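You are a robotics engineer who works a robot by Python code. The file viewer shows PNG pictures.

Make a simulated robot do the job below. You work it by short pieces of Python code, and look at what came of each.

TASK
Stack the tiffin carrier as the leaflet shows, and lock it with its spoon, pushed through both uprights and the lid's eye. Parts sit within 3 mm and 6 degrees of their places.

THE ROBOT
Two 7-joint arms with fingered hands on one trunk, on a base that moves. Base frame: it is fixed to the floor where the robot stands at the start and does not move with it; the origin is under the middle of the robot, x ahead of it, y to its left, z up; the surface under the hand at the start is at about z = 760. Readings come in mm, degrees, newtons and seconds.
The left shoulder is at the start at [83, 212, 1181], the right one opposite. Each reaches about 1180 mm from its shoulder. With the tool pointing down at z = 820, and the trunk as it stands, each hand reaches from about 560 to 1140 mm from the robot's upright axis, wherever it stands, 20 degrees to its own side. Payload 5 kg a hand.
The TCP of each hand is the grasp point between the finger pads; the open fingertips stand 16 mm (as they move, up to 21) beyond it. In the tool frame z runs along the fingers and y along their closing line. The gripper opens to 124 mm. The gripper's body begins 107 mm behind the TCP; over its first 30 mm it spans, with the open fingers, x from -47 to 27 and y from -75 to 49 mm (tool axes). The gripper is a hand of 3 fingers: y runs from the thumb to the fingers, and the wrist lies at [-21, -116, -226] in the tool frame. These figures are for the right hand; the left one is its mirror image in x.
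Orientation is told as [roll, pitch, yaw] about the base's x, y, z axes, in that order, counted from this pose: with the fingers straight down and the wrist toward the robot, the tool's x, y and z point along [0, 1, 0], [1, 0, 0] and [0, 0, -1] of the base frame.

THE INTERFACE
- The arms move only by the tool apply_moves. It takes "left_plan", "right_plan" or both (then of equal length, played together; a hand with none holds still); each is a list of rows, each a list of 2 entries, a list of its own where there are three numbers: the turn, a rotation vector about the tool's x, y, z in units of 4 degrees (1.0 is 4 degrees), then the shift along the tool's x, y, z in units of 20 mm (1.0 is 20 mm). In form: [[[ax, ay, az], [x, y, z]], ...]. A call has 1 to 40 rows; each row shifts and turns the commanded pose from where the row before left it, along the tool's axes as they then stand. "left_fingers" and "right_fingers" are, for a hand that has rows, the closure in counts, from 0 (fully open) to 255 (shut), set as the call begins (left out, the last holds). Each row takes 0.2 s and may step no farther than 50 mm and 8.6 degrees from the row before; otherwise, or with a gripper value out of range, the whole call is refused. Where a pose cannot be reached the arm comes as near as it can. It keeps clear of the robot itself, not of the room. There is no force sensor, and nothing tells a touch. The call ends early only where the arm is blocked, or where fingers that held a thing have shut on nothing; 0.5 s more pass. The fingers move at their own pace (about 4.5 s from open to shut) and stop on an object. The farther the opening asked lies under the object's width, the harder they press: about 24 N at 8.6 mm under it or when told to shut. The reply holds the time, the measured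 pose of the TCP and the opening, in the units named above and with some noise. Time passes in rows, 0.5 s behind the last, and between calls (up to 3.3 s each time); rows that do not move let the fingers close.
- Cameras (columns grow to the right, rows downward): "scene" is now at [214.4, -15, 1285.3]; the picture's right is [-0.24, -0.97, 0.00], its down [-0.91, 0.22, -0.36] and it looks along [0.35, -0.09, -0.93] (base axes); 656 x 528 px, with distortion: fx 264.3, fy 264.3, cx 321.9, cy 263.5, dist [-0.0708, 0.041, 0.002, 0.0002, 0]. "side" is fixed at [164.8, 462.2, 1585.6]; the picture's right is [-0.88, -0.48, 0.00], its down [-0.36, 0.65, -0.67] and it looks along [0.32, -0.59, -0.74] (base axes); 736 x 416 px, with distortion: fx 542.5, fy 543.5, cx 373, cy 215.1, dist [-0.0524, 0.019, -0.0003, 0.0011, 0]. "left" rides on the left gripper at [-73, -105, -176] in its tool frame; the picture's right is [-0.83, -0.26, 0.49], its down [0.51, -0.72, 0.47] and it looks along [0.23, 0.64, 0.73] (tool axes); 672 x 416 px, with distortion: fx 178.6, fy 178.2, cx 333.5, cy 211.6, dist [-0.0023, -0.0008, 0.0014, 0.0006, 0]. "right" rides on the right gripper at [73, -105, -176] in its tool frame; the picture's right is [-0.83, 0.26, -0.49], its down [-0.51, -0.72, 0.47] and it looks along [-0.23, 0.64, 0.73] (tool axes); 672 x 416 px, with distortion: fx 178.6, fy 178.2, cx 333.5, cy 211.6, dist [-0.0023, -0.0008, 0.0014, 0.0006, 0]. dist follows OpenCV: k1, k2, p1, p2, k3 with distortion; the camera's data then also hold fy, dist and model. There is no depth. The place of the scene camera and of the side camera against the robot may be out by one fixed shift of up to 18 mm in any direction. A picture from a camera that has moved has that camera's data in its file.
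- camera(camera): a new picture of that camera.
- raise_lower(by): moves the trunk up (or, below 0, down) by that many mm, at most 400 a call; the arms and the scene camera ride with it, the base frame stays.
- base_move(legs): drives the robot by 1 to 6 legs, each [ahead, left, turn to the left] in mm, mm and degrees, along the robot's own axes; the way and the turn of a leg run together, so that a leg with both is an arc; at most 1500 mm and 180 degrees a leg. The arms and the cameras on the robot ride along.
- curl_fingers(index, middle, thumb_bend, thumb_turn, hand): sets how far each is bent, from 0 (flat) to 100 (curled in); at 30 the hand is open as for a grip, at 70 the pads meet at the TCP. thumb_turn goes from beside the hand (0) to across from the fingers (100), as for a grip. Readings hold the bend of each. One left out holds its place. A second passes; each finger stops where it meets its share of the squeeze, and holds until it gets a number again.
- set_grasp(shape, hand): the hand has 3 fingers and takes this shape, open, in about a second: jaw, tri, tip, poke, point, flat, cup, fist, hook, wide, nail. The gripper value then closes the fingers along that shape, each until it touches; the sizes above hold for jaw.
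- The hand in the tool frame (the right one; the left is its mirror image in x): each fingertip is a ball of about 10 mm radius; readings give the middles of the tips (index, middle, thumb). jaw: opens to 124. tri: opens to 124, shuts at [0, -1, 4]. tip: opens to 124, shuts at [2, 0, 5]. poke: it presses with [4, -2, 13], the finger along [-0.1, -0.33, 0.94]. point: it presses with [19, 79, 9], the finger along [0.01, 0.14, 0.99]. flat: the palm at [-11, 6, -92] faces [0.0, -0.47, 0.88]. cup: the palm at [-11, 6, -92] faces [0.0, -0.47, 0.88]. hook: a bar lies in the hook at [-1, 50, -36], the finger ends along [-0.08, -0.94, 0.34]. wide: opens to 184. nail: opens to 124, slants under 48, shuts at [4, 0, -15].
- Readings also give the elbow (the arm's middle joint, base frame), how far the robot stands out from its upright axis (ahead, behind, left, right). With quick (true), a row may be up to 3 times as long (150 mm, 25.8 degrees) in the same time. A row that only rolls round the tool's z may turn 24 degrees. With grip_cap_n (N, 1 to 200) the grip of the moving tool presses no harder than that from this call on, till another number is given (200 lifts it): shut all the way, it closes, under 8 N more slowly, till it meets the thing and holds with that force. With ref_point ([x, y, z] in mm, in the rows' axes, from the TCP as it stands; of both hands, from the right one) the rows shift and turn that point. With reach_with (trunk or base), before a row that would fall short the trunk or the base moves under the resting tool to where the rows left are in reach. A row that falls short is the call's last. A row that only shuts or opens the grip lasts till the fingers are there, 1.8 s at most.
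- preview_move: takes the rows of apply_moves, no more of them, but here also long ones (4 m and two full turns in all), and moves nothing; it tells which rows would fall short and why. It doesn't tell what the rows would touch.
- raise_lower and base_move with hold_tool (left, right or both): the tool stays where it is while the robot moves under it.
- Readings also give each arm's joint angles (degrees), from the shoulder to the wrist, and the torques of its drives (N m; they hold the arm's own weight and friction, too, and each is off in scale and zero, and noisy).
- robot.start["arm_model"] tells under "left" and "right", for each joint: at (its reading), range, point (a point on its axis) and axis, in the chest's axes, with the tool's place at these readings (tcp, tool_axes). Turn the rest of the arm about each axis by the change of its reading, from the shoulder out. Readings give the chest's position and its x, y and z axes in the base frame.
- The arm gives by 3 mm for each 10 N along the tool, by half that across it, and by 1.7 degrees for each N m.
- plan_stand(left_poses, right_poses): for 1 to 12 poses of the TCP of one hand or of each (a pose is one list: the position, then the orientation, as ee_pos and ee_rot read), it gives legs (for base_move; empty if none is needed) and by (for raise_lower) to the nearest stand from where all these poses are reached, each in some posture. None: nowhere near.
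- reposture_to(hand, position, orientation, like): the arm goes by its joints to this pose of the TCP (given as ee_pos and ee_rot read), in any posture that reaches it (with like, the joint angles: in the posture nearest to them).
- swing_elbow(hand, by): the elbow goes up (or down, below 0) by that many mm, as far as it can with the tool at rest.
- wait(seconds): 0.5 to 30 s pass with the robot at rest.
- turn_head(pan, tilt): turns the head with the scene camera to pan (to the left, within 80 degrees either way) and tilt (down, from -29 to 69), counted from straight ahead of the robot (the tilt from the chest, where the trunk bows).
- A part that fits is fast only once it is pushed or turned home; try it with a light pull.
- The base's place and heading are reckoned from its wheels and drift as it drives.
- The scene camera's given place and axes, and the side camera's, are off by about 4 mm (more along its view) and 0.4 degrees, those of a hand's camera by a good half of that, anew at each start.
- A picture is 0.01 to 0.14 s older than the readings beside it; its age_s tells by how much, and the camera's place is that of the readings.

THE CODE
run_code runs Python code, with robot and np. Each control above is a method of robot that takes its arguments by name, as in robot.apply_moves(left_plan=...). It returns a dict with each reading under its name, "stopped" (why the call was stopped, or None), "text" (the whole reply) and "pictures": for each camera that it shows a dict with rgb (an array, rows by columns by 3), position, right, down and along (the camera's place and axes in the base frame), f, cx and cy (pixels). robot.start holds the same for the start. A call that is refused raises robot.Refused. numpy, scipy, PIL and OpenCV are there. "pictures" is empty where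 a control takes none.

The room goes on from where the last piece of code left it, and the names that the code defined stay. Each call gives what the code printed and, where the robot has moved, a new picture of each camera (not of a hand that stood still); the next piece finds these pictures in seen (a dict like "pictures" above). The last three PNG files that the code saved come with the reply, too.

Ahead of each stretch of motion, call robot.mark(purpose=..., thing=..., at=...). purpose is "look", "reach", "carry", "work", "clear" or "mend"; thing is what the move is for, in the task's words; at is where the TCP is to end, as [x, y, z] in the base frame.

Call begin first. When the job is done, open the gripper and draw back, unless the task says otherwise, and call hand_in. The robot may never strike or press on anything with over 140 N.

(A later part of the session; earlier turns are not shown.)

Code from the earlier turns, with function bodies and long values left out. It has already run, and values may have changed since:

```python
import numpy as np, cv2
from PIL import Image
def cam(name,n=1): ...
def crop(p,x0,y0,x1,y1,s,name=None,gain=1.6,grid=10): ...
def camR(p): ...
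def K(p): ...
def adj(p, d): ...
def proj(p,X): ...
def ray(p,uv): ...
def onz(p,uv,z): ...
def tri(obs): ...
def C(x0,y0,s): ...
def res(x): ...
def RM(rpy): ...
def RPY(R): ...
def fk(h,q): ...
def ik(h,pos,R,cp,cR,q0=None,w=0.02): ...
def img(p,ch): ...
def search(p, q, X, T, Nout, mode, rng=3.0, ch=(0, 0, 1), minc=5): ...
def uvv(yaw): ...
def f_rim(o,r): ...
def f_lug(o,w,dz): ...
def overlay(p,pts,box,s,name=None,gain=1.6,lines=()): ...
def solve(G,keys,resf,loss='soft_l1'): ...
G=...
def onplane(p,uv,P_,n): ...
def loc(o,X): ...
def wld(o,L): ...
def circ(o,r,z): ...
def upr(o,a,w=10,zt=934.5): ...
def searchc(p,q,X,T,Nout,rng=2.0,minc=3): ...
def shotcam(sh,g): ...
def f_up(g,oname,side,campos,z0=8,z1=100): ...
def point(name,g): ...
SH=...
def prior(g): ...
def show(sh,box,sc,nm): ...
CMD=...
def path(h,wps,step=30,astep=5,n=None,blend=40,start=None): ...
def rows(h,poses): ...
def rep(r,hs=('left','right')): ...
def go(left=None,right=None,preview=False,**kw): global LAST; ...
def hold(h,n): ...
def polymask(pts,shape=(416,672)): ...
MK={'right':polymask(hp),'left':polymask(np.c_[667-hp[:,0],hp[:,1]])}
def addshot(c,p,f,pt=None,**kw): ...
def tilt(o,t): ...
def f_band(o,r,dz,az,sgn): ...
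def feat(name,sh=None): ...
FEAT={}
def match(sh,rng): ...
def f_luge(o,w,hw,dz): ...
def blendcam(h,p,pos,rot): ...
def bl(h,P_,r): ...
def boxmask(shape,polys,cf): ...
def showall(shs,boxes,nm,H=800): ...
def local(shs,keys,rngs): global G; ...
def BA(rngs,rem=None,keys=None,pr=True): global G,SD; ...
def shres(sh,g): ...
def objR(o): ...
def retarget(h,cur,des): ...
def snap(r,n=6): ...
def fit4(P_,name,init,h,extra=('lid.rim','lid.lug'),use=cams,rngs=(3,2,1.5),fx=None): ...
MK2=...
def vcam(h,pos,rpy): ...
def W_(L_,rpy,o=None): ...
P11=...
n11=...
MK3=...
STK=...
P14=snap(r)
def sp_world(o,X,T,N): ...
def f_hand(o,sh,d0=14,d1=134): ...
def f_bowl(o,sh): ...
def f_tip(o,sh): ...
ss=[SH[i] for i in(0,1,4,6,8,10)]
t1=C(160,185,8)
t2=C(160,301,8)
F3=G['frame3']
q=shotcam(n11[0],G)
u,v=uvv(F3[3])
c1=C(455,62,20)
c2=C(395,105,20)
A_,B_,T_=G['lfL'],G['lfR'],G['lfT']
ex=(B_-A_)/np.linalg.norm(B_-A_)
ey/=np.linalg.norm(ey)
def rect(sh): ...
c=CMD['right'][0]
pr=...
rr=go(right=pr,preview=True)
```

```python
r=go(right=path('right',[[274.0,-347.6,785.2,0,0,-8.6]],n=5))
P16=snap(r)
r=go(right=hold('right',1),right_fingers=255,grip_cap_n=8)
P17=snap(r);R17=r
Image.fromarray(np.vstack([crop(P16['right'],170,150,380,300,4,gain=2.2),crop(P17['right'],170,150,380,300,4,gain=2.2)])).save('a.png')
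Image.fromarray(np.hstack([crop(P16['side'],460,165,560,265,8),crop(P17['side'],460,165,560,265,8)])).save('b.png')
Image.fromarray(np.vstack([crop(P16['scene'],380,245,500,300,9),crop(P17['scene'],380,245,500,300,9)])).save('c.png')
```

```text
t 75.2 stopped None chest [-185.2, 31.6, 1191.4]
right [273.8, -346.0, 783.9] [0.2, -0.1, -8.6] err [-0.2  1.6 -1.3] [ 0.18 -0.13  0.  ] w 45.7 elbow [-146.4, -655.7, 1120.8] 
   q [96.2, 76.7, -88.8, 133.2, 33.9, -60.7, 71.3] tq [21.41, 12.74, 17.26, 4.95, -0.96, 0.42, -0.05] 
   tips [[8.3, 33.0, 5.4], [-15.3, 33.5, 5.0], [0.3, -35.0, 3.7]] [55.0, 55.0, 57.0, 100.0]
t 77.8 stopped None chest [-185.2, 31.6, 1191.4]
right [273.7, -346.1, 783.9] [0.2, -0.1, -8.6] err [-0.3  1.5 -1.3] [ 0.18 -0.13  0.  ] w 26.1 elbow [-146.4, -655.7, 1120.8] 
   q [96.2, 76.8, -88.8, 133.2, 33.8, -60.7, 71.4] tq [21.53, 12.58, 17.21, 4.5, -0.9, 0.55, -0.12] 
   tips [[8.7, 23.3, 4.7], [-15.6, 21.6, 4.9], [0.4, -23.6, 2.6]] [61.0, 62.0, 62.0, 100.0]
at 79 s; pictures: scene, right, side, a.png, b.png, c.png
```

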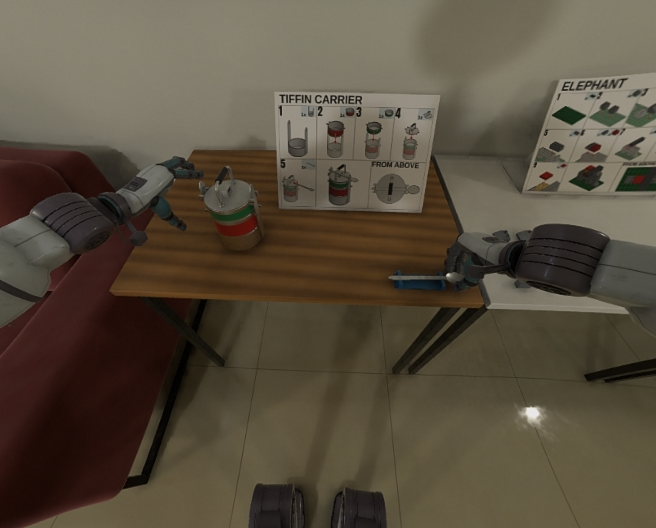

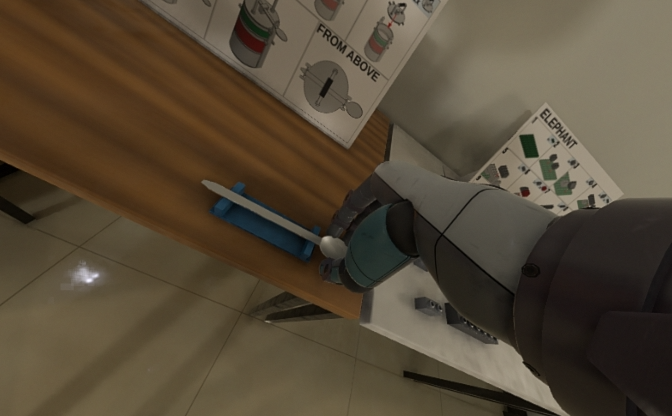

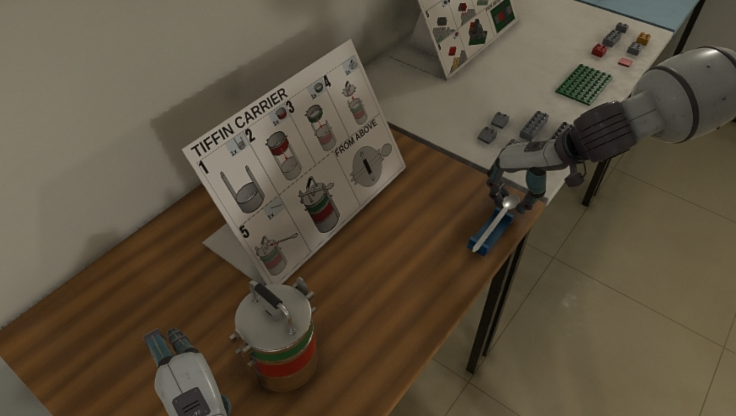

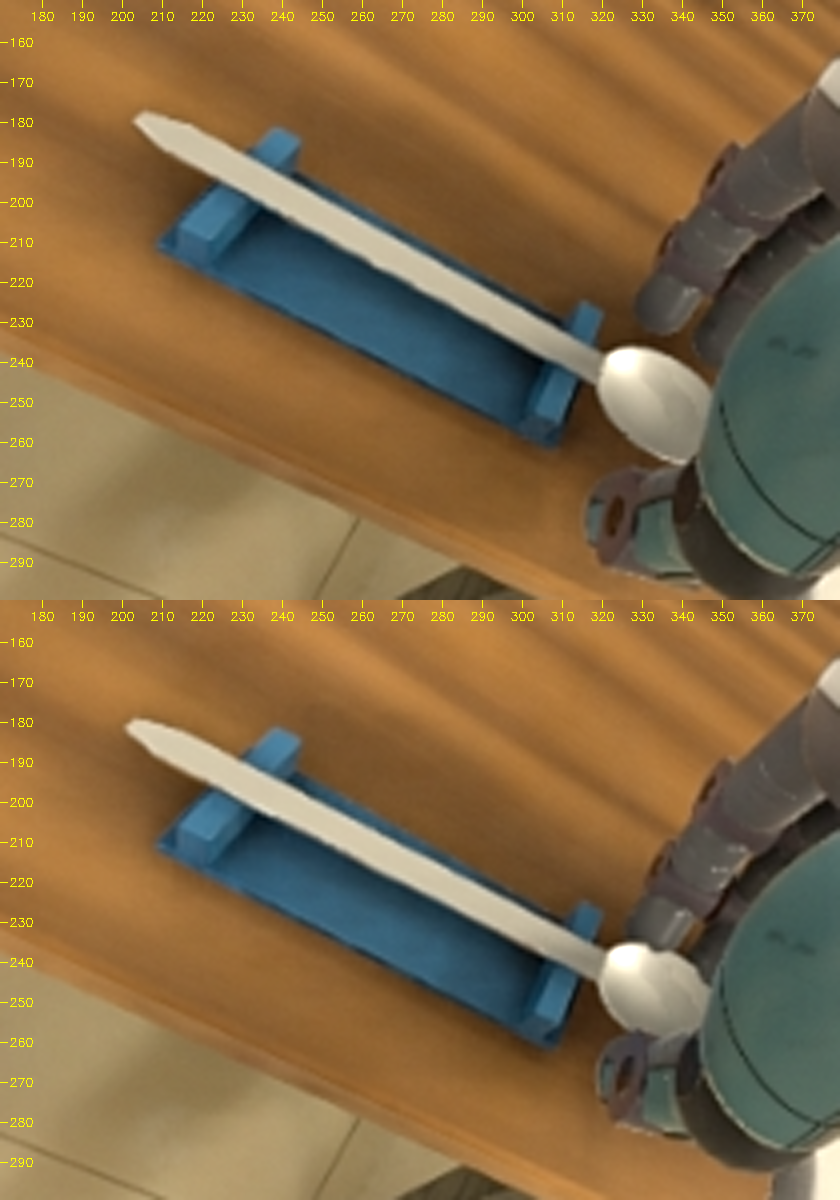

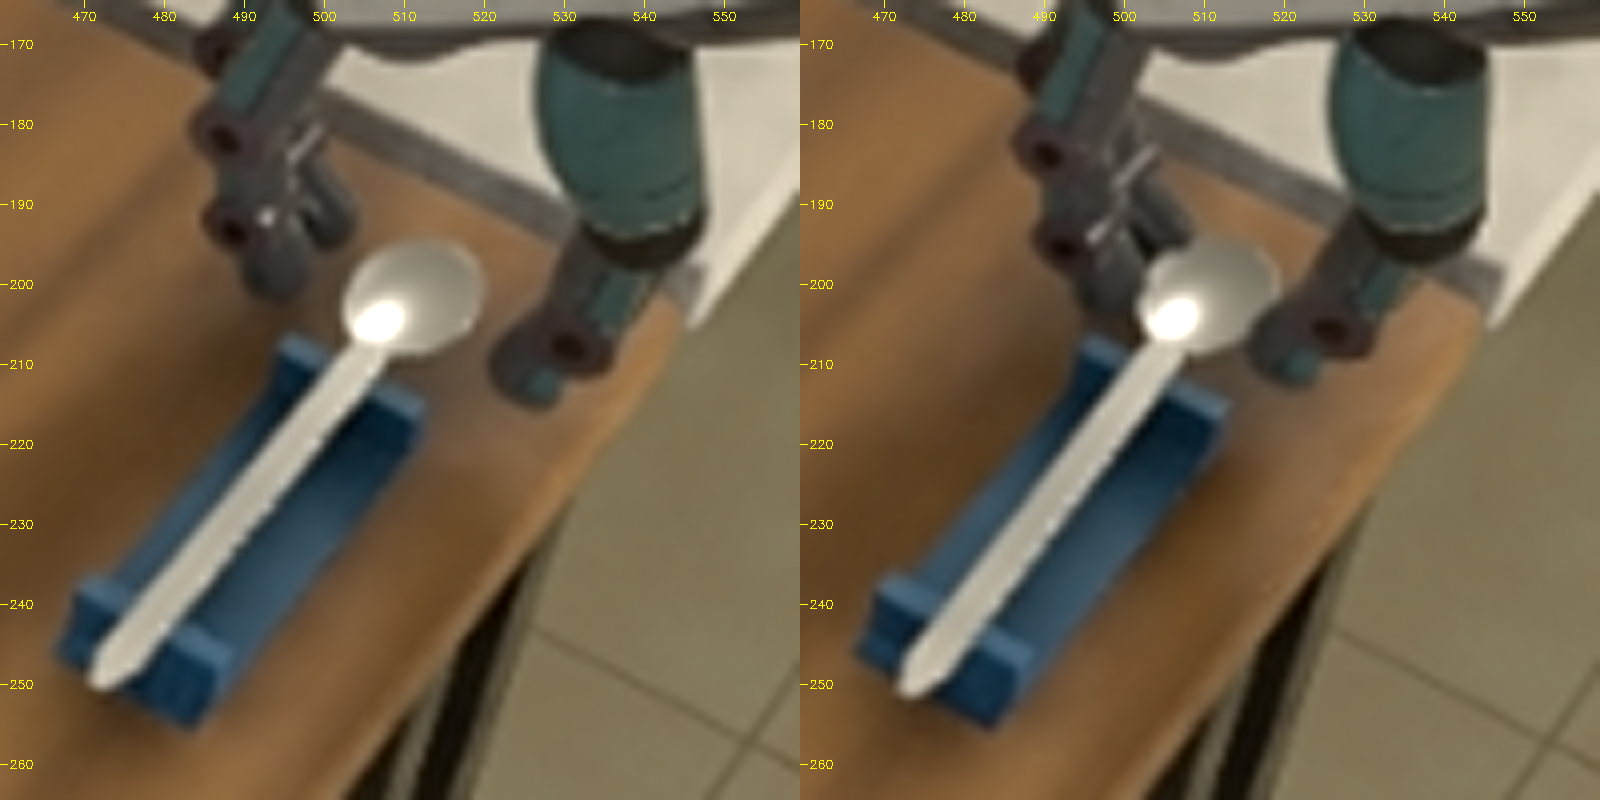

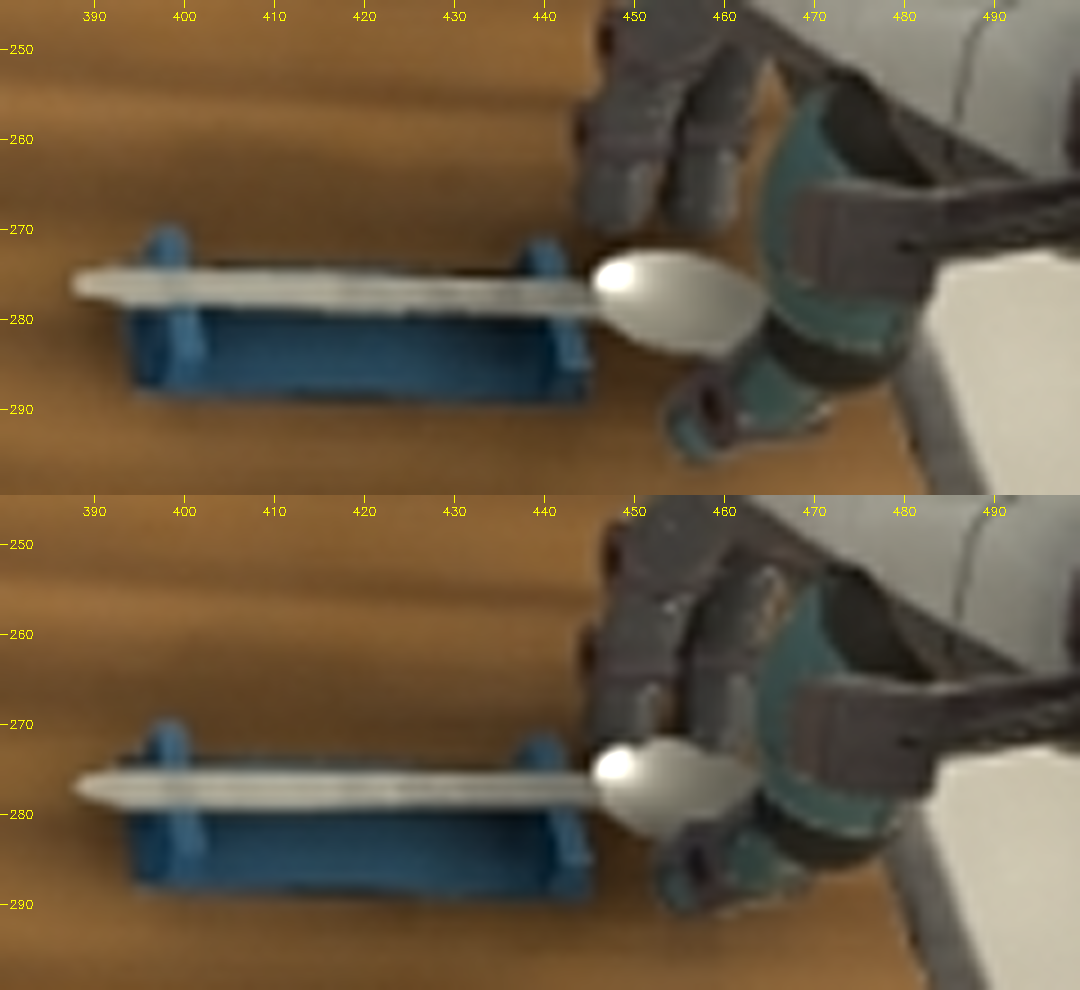

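```python
robot.mark(purpose="carry",thing="spoon",at=[429,-60,921])
r=go(right=path('right',[[274.0,-347.6,812,0,0,-8.6]],n=4))
P18=snap(r);R18=r
Image.fromarray(np.vstack([crop(P17['right'],170,150,380,300,4,gain=2.2),crop(P18['right'],170,150,380,300,4,gain=2.2)])).save('a.png')
```

```text
t 79.9 stopped stopped in row 4 (right hand): the held thing left the tool; the commanded pose is now the measured one chest [-185.3, 31.6, 1191.4]
right [274.9, -348.2, 812.5] [0.2, -0.1, -8.6] err [ 0.9 -0.6  0.5] [ 0.18 -0.13  0.  ] w 11.0 elbow [-151.2, -653.1, 1128.4] 
   q [97.9, 77.6, -86.8, 134.5, 37.5, -62.4, 69.5] tq [21.48, 12.52, 17.83, 3.87, -0.87, 0.49, -0.06] 
   tips [[8.2, 17.4, 4.4], [-15.8, 15.3, 5.1], [-0.4, -16.1, 4.0]] [65.0, 66.0, 67.0, 100.0]
at 81 s; pictures: scene, right, side, a.png
```

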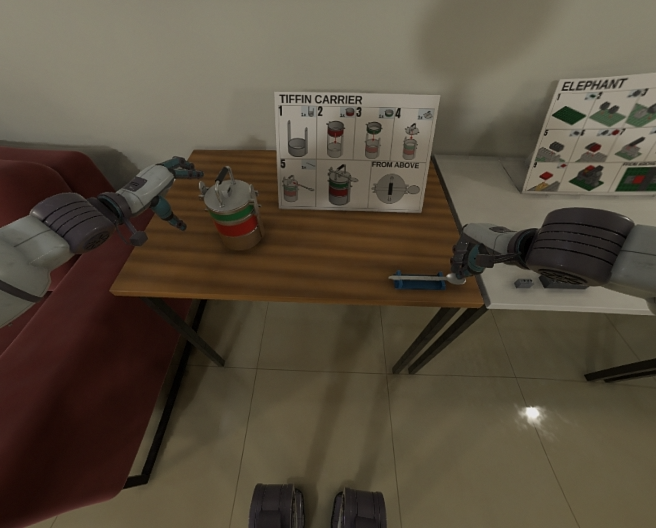

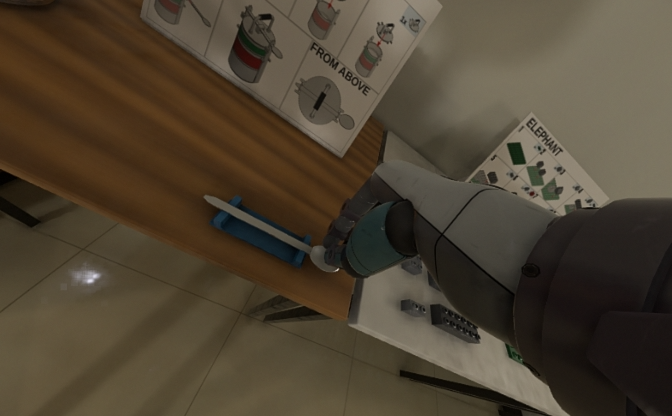

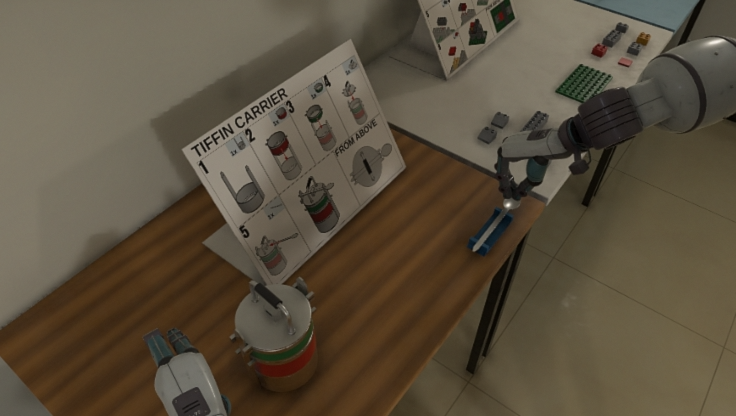

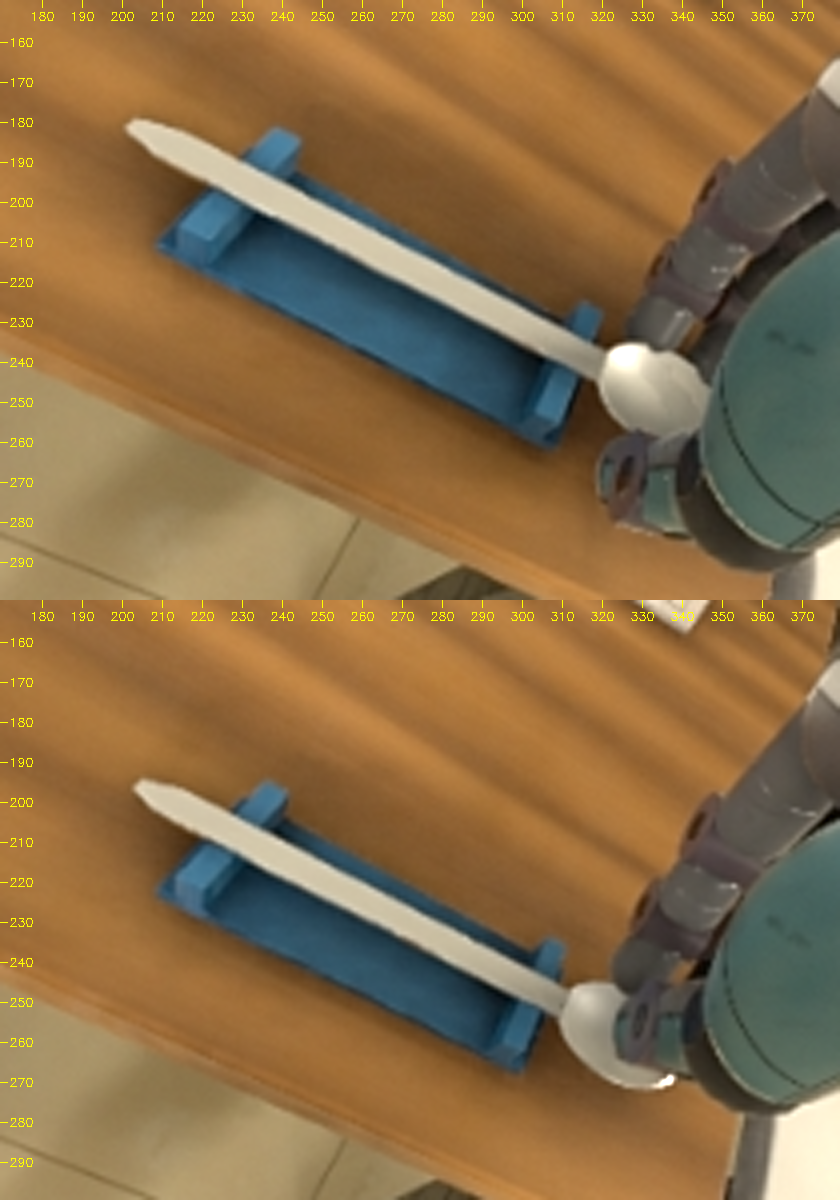

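```python
CMD['right']=[np.array(R18['right_ee_pos']),RM(R18['right_ee_rot'])]
def ball(q,X,r_):
    d=X-q['position'];d/=np.linalg.norm(d);a1=np.cross(d,[0.3,0.2,1]);a1/=np.linalg.norm(a1);a2=np.cross(d,a1);A=np.radians(np.arange(0,361,10))[:,None]
    return proj(q,X+r_*(np.cos(A)*a1+np.sin(A)*a2))
n16=[addshot('right',P16['right'],['sp.h','sp.bowl','sp.tip']),addshot('scene',P16['scene'],['sp.h','sp.bowl','sp.tip']+STK),addshot('side',P16['side'],['sp.h','sp.bowl','sp.tip'])]
BA([2,1.5],n16,pr=['sp','sph','spb','c_right',n16[0]['k']])
tips=np.array([[8.5,33.2,5.0],[-15.5,33.4,5.0],[0,-34.4,3.8]])@RM([0.2,-0.1,-8.6]).T+[273.75,-346.05,783.9]
print(loc(G['sp'],tips).round(1))
cs=[]
for sh,b,sc in zip(n16,[(305,210,365,290),(435,255,475,305),(480,175,540,225)],[10,16,16]):
    q=shotcam(sh,G);cs.append(overlay(sh['p'],[],b,sc,gain=2.2,lines=[(ball(q,t,9),(0,255,255)) for t in tips]))
Image.fromarray(np.hstack(cs[:2])).save('a.png');Image.fromarray(cs[2]).save('b.png')
Image.fromarray(np.hstack([crop(P17['right'],305,215,365,285,12,gain=2),crop(P17['side'],485,180,535,222,20,gain=2)])).save('c.png')
```

```text
cost 796.3
cost 795.6
c_right [-0.5  -0.35 -2.36  0.03 -0.02 -0.18] [0.62 0.64 0.78 0.05 0.05 0.05]
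sp [ 296.54 -191.72  781.79   81.42] [0.48 0.49 0.99 0.07]
sph [5.05 0.36] [0.03 0.1 ]
spb [160.36  23.5   16.11   0.2 ] [0.25 0.1  0.06 0.19]
s52 [ 1.23  0.41 -0.14 -0.01  0.07 -0.02] [0.57 0.56 0.6  0.11 0.11 0.07]
[[-147.5  -33.7  779. ]
 [-171.5  -33.9  778.9]
 [-156.    33.9  780. ]]
at 81 s; pictures: a.png, b.png, c.png
```

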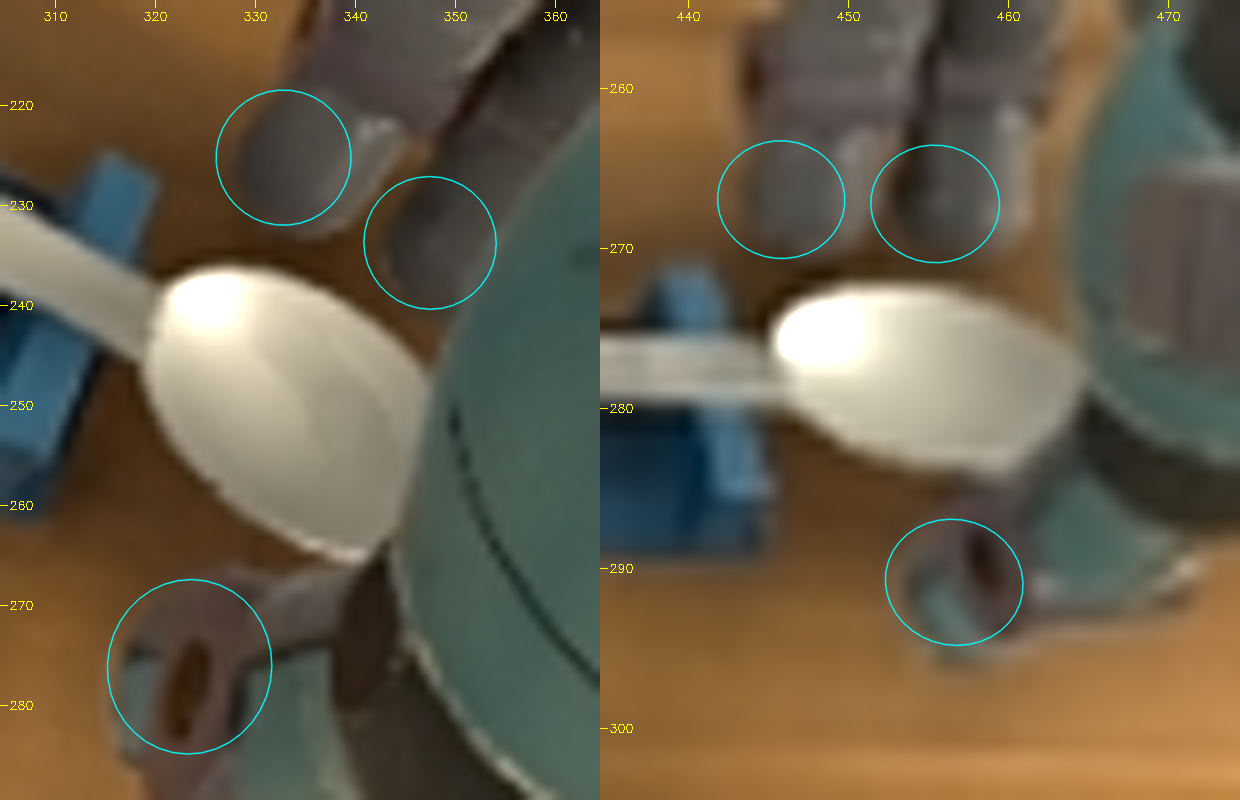

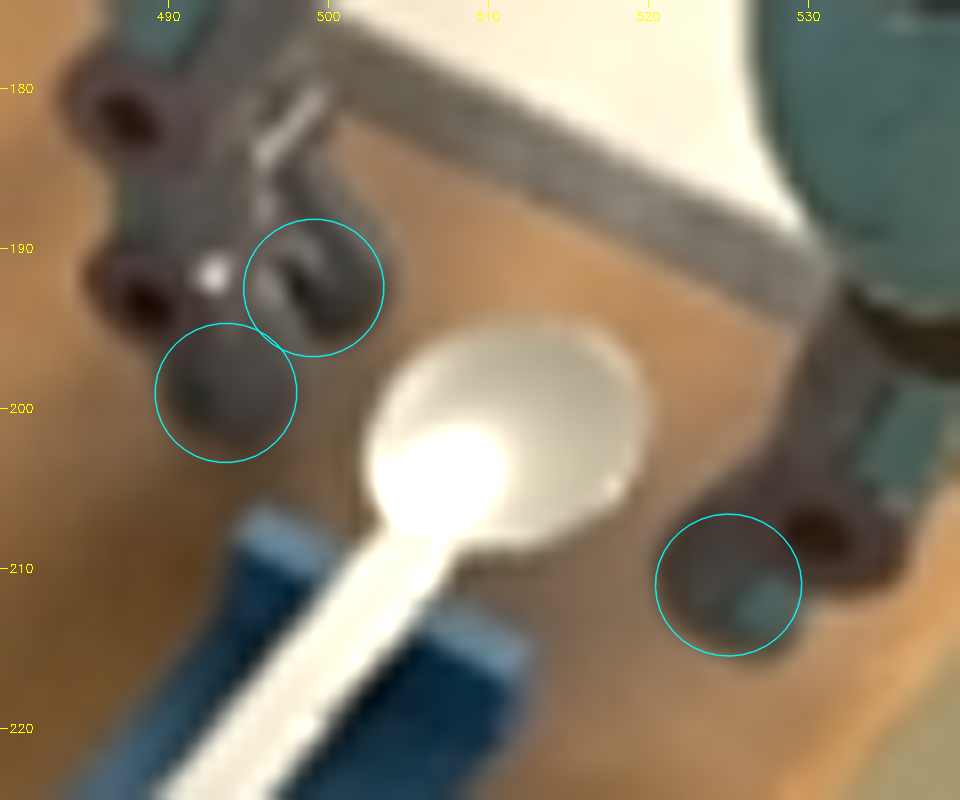

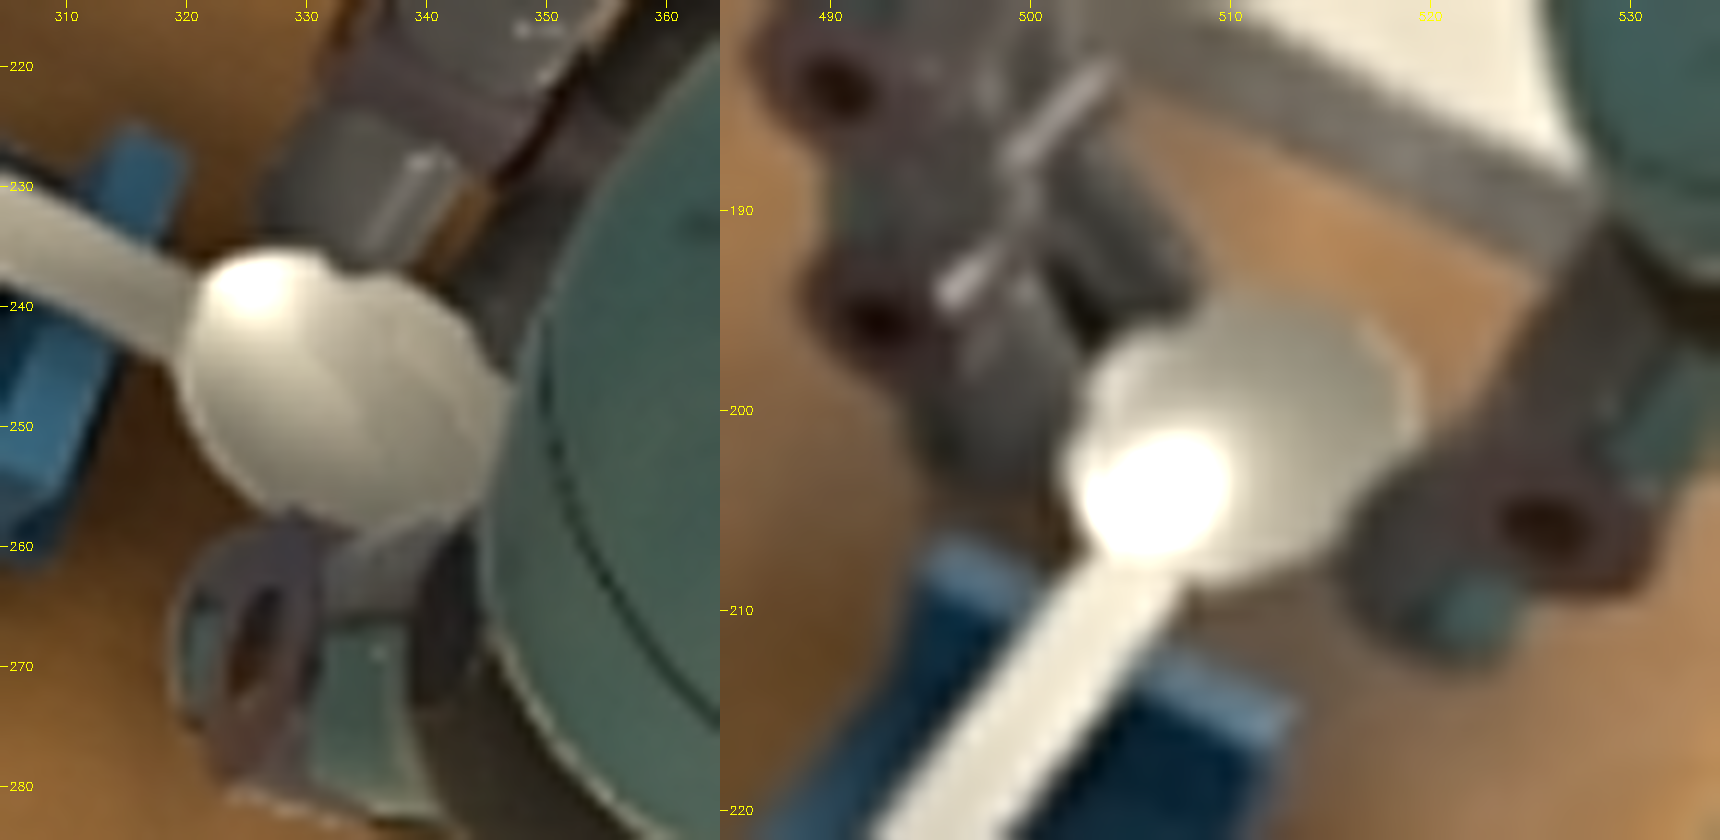

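```python
qs=[shotcam(sh,G) for sh in n16]
A_=C(305,210,10);B_=C(435,255,16);D_=C(480,175,16)
for nm,px,t in [('index',[A_(303,166),B_(208,192),D_(236,383)],tips[0]),('middle',[A_(452,250),B_(366,196),D_(328,275)],tips[1]),('thumb',[A_(200,672),B_(370,596),D_(733,588)],tips[2])]:
    X,e=tri(list(zip(qs,px)));print(nm,loc(G['sp'],X).round(1),(X-t).round(1),e)
G['sp2']=np.r_[G['sp']+[-2.5,0,0,1.3],0,0]
MK['right']=MK3
n18=[addshot('right',P18['right'],['sp2.h','sp2.bowl','sp2.tip']),addshot('scene',P18['scene'],['sp2.h','sp2.tip']+STK),addshot('side',P18['side'],['sp2.h','sp2.tip'])]
local(n18,['sp2'],[3,2,1.5])
showall(n18,[(190,170,360,300),(380,245,480,305),(460,180,540,260)],'a.png',H=520)
print(tri([(shotcam(SH[10],G),t2(86,262)),(qs[0],C(170,150,4)(522,420))]),tri([(shotcam(SH[10],G),t1(56,243)),(qs[0],C(170,150,4)(180,226))]))
crop(P16['right'],195,165,265,225,15,'b.png',gain=2,grid=5)
crop(P16['left'],600,0,672,80,12,'c.png',gain=2,grid=5);
```

```text
index [[-150.8  -34.   779.3]] [-0.2 -3.3  0.3] [array([0.2, 0. ]), array([-0.4,  0.3]), array([ 0. , -0.5])]
middle [[-174.8  -33.7  780.1]] [-0.7 -3.3  1.2] [array([0.2, 0.1]), array([-0.4,  0.3]), array([ 0. , -0.5])]
thumb [[-159.3   33.6  776.6]] [-0.2 -3.3 -3.5] [array([0.1, 0.9]), array([-0.3, -0.2]), array([-0.1, -0.1])]
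cost 21.9 277
sp2 [ 293.96 -192.16  781.62   82.18    0.05   -0.29] [0.32 0.68 0.92 0.33 0.72 1.34]
s55 [ 0.07  1.14 -0.34 -0.04 -0.   -0.04] [0.69 0.66 0.86 0.12 0.11 0.1 ]
s56 [ 0.1  -0.27 -0.12 -0.02 -0.   -0.01] [0.82 0.8  0.8  0.07 0.07 0.05]
(array([ 257.30359981, -311.48865083,  772.25674102]), [array([ 0.2, -0.4]), array([0.2, 0.2])]) (array([ 273.02363481, -212.98601795,  779.63817844]), [array([-0.1,  0.2]), array([-0.1, -0.2])])
at 81 s; pictures: a.png, b.png, c.png
```

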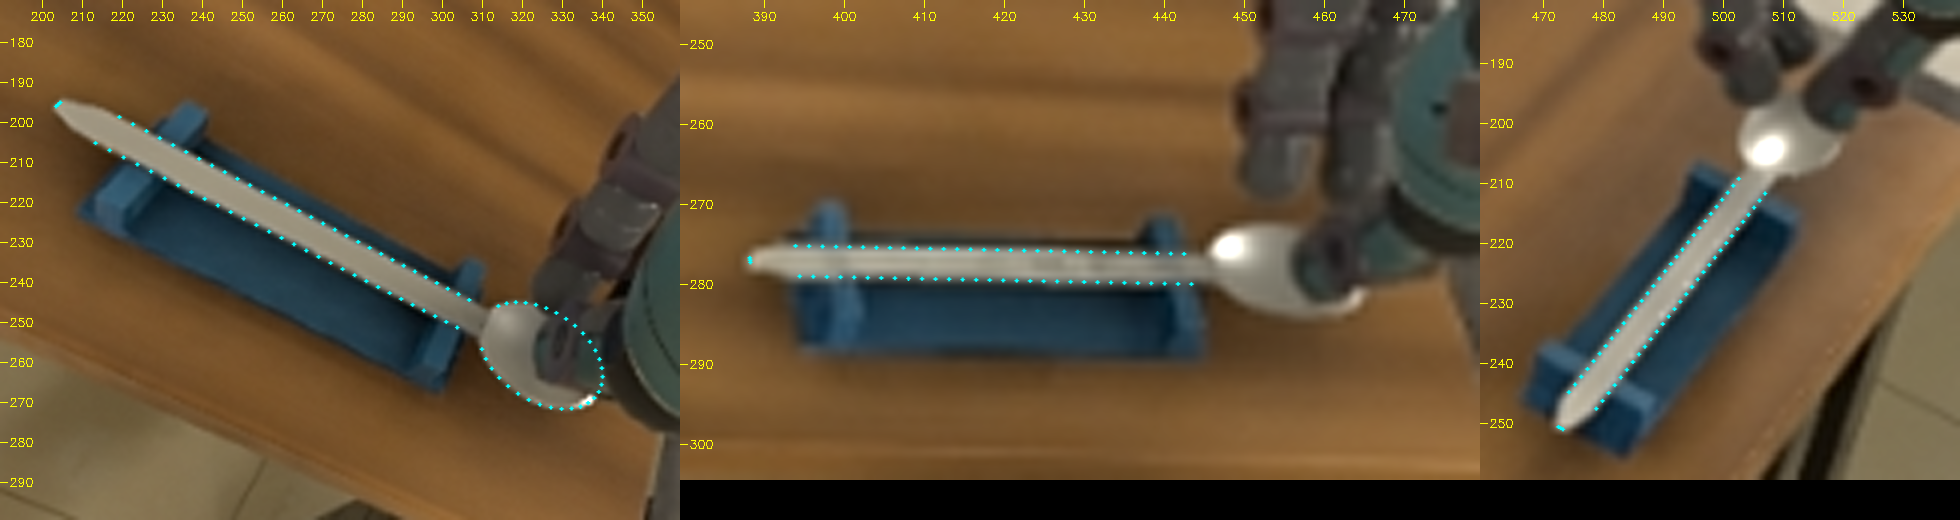

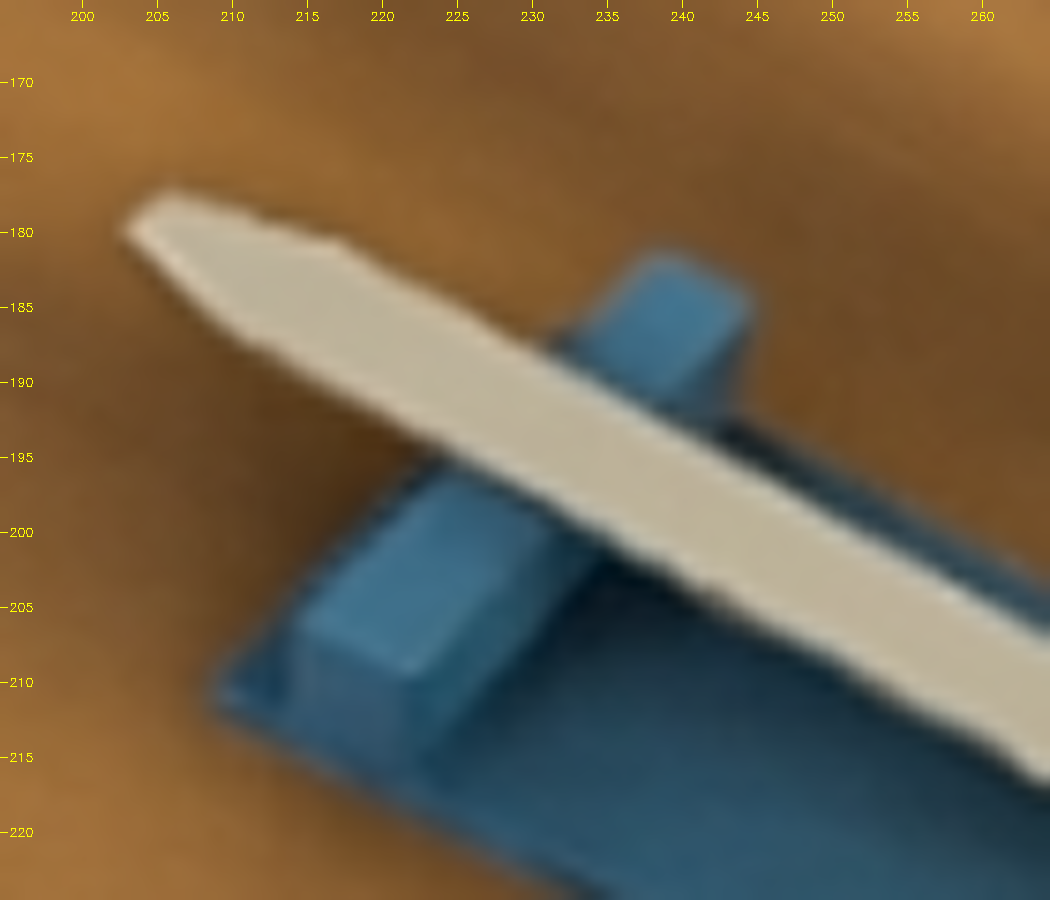

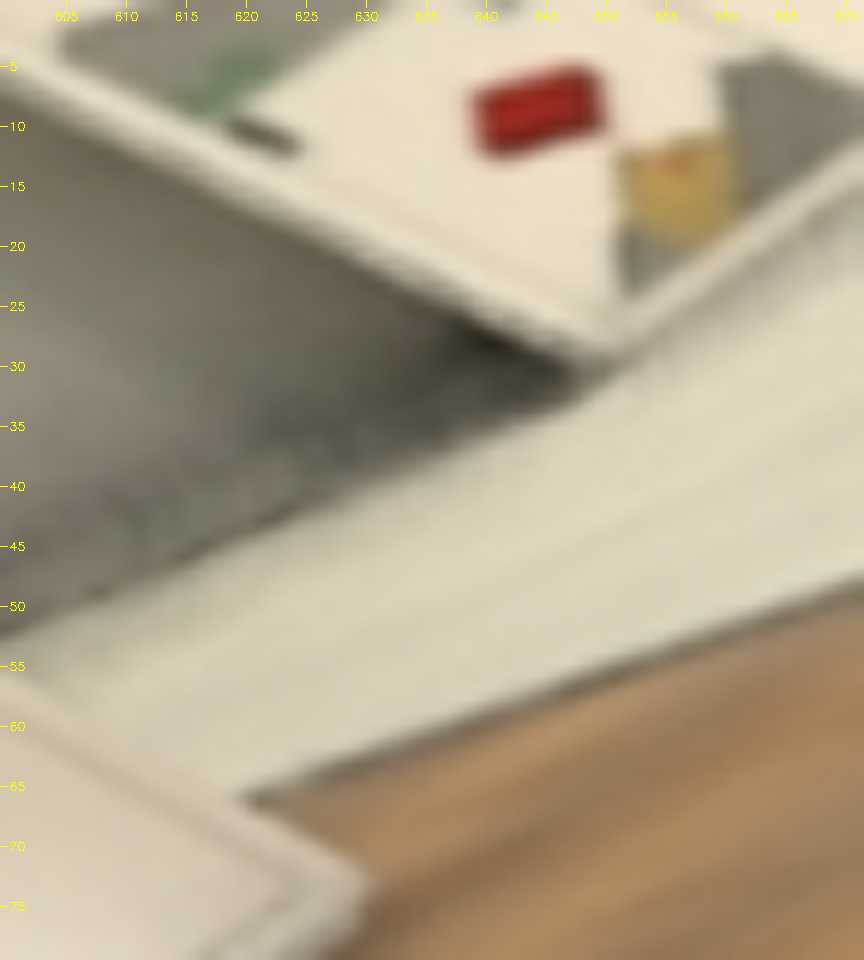

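```python
robot.mark(purpose="mend",thing="spoon",at=[281,-284,784])
r=go(right=path('right',[[281.6,-284.2,811,0,0,-7.8],[281.6,-284.2,785,0,0,-7.8]],n=10,blend=12),right_fingers=195)
P19=snap(r);R19=r
a=addshot('right',P19['right'],['sp2.h.14.75','sp2.tip']);local([a],[],[3,1.5])
print(loc(G['sp2'],np.array(r['right_fingertips'])@RM(r['right_ee_rot']).T+r['right_ee_pos']).round(1))
Image.fromarray(np.hstack([show(a,(250,190,380,300),6,None),crop(P19['side'],450,165,560,275,6)])).save('a.png')
```

```text
t 83.3 stopped None chest [-185.3, 31.6, 1191.2]
right [281.6, -281.6, 785.0] [-0.2, -0.1, -7.7] err [-0.   2.6 -0. ] [-0.21 -0.07  0.1 ] w 28.6 elbow [-94.2, -639.7, 1091.7] 
   q [95.6, 69.1, -88.1, 135.2, 31.3, -68.7, 75.8] tq [23.29, 10.66, 16.96, 5.05, -1.16, 0.55, -0.06] 
   tips [[8.6, 24.4, 5.6], [-15.7, 23.9, 5.2], [-0.2, -26.4, 4.2]] [61.0, 61.0, 61.0, 100.0]
cost 3.1 39
s58 [ 0.16  1.35 -0.05 -0.04  0.01 -0.04] [0.54 0.46 0.92 0.12 0.11 0.11]
[[ -81.7  -24.3  779.4]
 [-106.   -23.9  779.9]
 [ -90.6   26.5  780.8]]
at 84 s; pictures: scene, right, side, a.png
```

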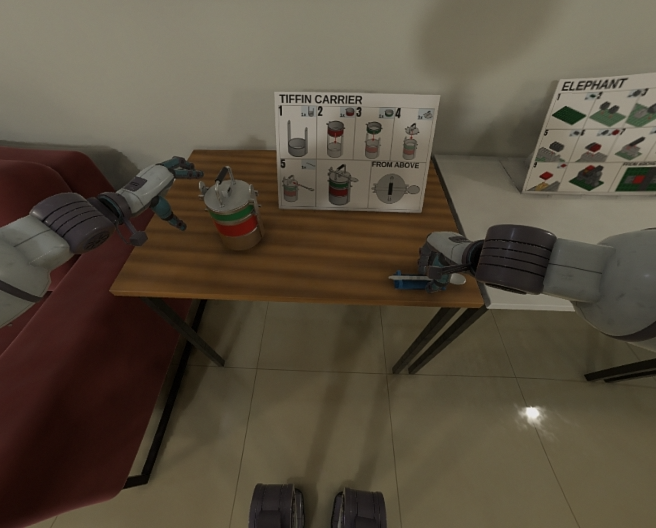

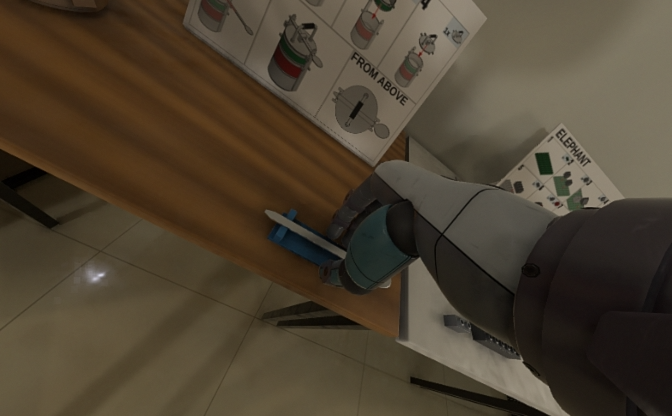

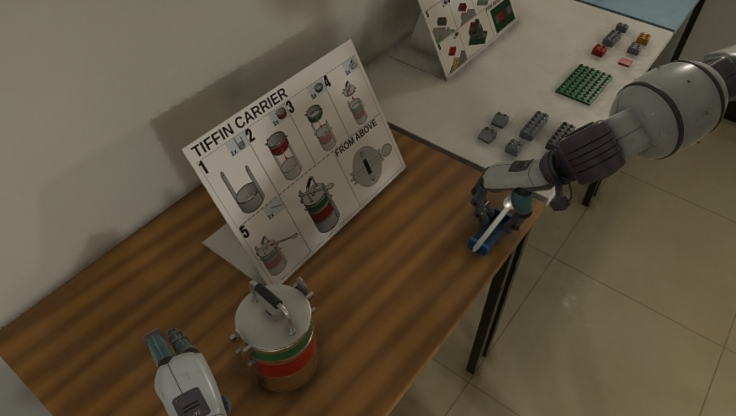

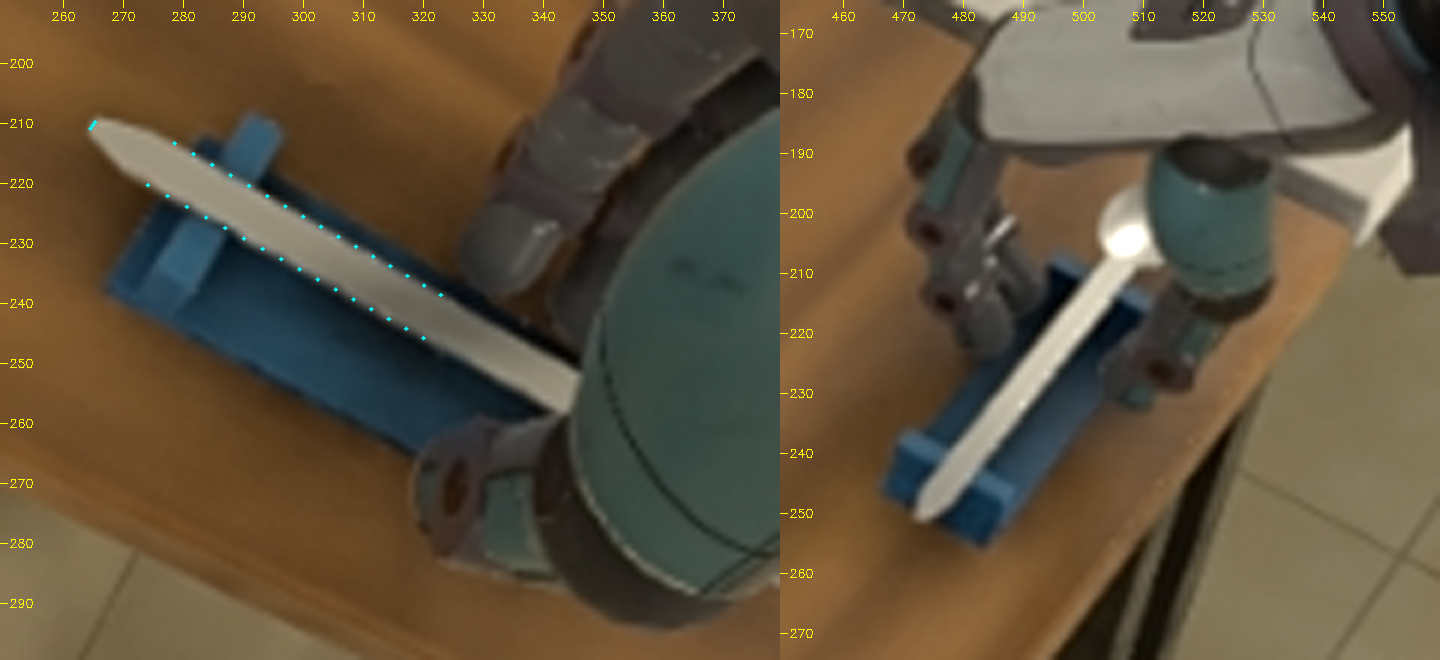

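```python
c=CMD['right'];t=(c[0]+[-0.2,-3.0,-1.7],c[1])
r=go(right=[t]*9,right_fingers=255,grip_cap_n=14)
P20=snap(r);R20=r
Image.fromarray(np.hstack([crop(P20['right'],250,190,380,300,6,gain=2),crop(P20['side'],450,165,560,275,6)])).save('a.png')
```

```text
t 88.4 stopped None chest [-185.2, 31.6, 1191.2]
right [281.1, -286.6, 783.3] [-0.2, -0.1, -7.7] err [-0.3  0.6 -0. ] [-0.21 -0.07  0.1 ] w 0.0 elbow [-93.1, -640.1, 1094.1] 
   q [95.3, 69.5, -88.2, 135.0, 31.2, -68.2, 75.6] tq [24.13, 11.96, 17.24, 5.31, -1.02, 0.45, -0.03] 
   tips [[9.2, 10.6, 5.0], [-16.0, 7.9, 5.1], [-0.2, -8.9, 3.5]] [69.0, 70.0, 70.0, 100.0]
at 89 s; pictures: scene, right, side, a.png
```

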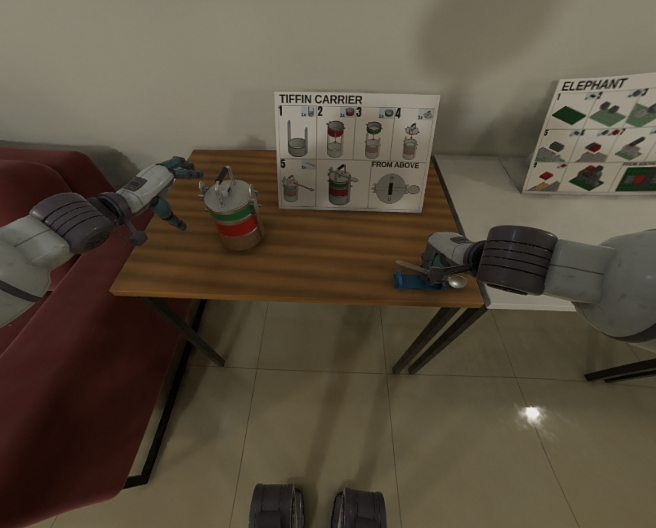

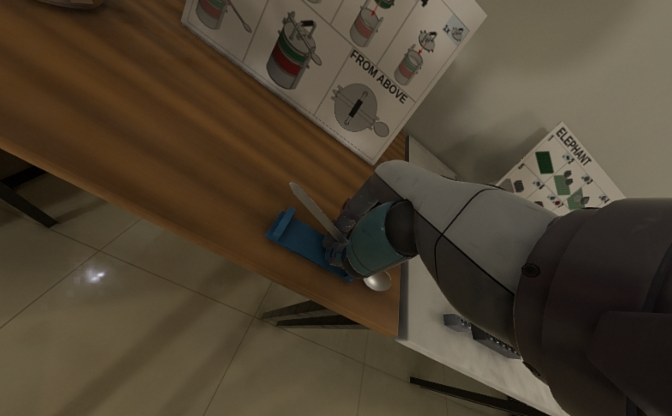

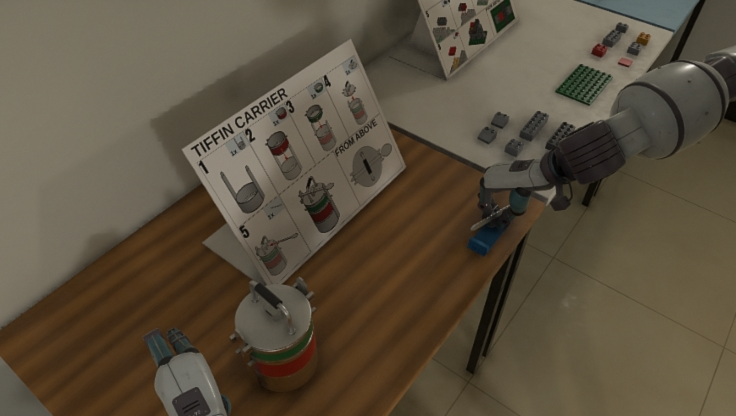

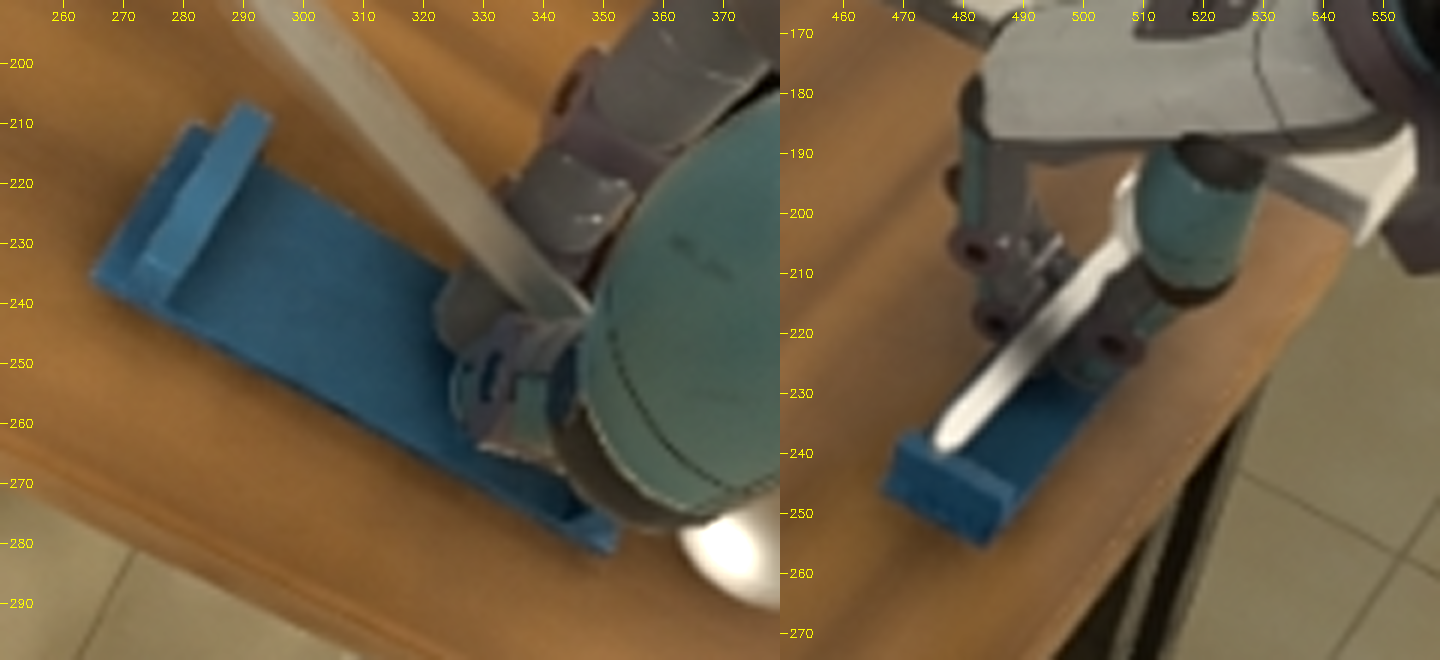

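```python
P21=snap(R20)
Image.fromarray(np.hstack([crop(P20['right'],255,165,405,305,6,gain=2),crop(P21['right'],255,165,405,305,6,gain=2)])).save('a.png')
Image.fromarray(np.hstack([crop(P20['side'],455,175,545,265,9,gain=2),crop(P21['side'],455,175,545,265,9,gain=2)])).save('b.png')
Image.fromarray(np.vstack([crop(P20['scene'],380,240,490,300,10,gain=2),crop(P21['scene'],380,240,490,300,10,gain=2)])).save('c.png')
print([cam('right')['age_s'] for i in range(4)])
```

```text
[0.068, 0.098, 0.071, 0.068]
at 93 s; pictures: a.png, b.png, c.png
```

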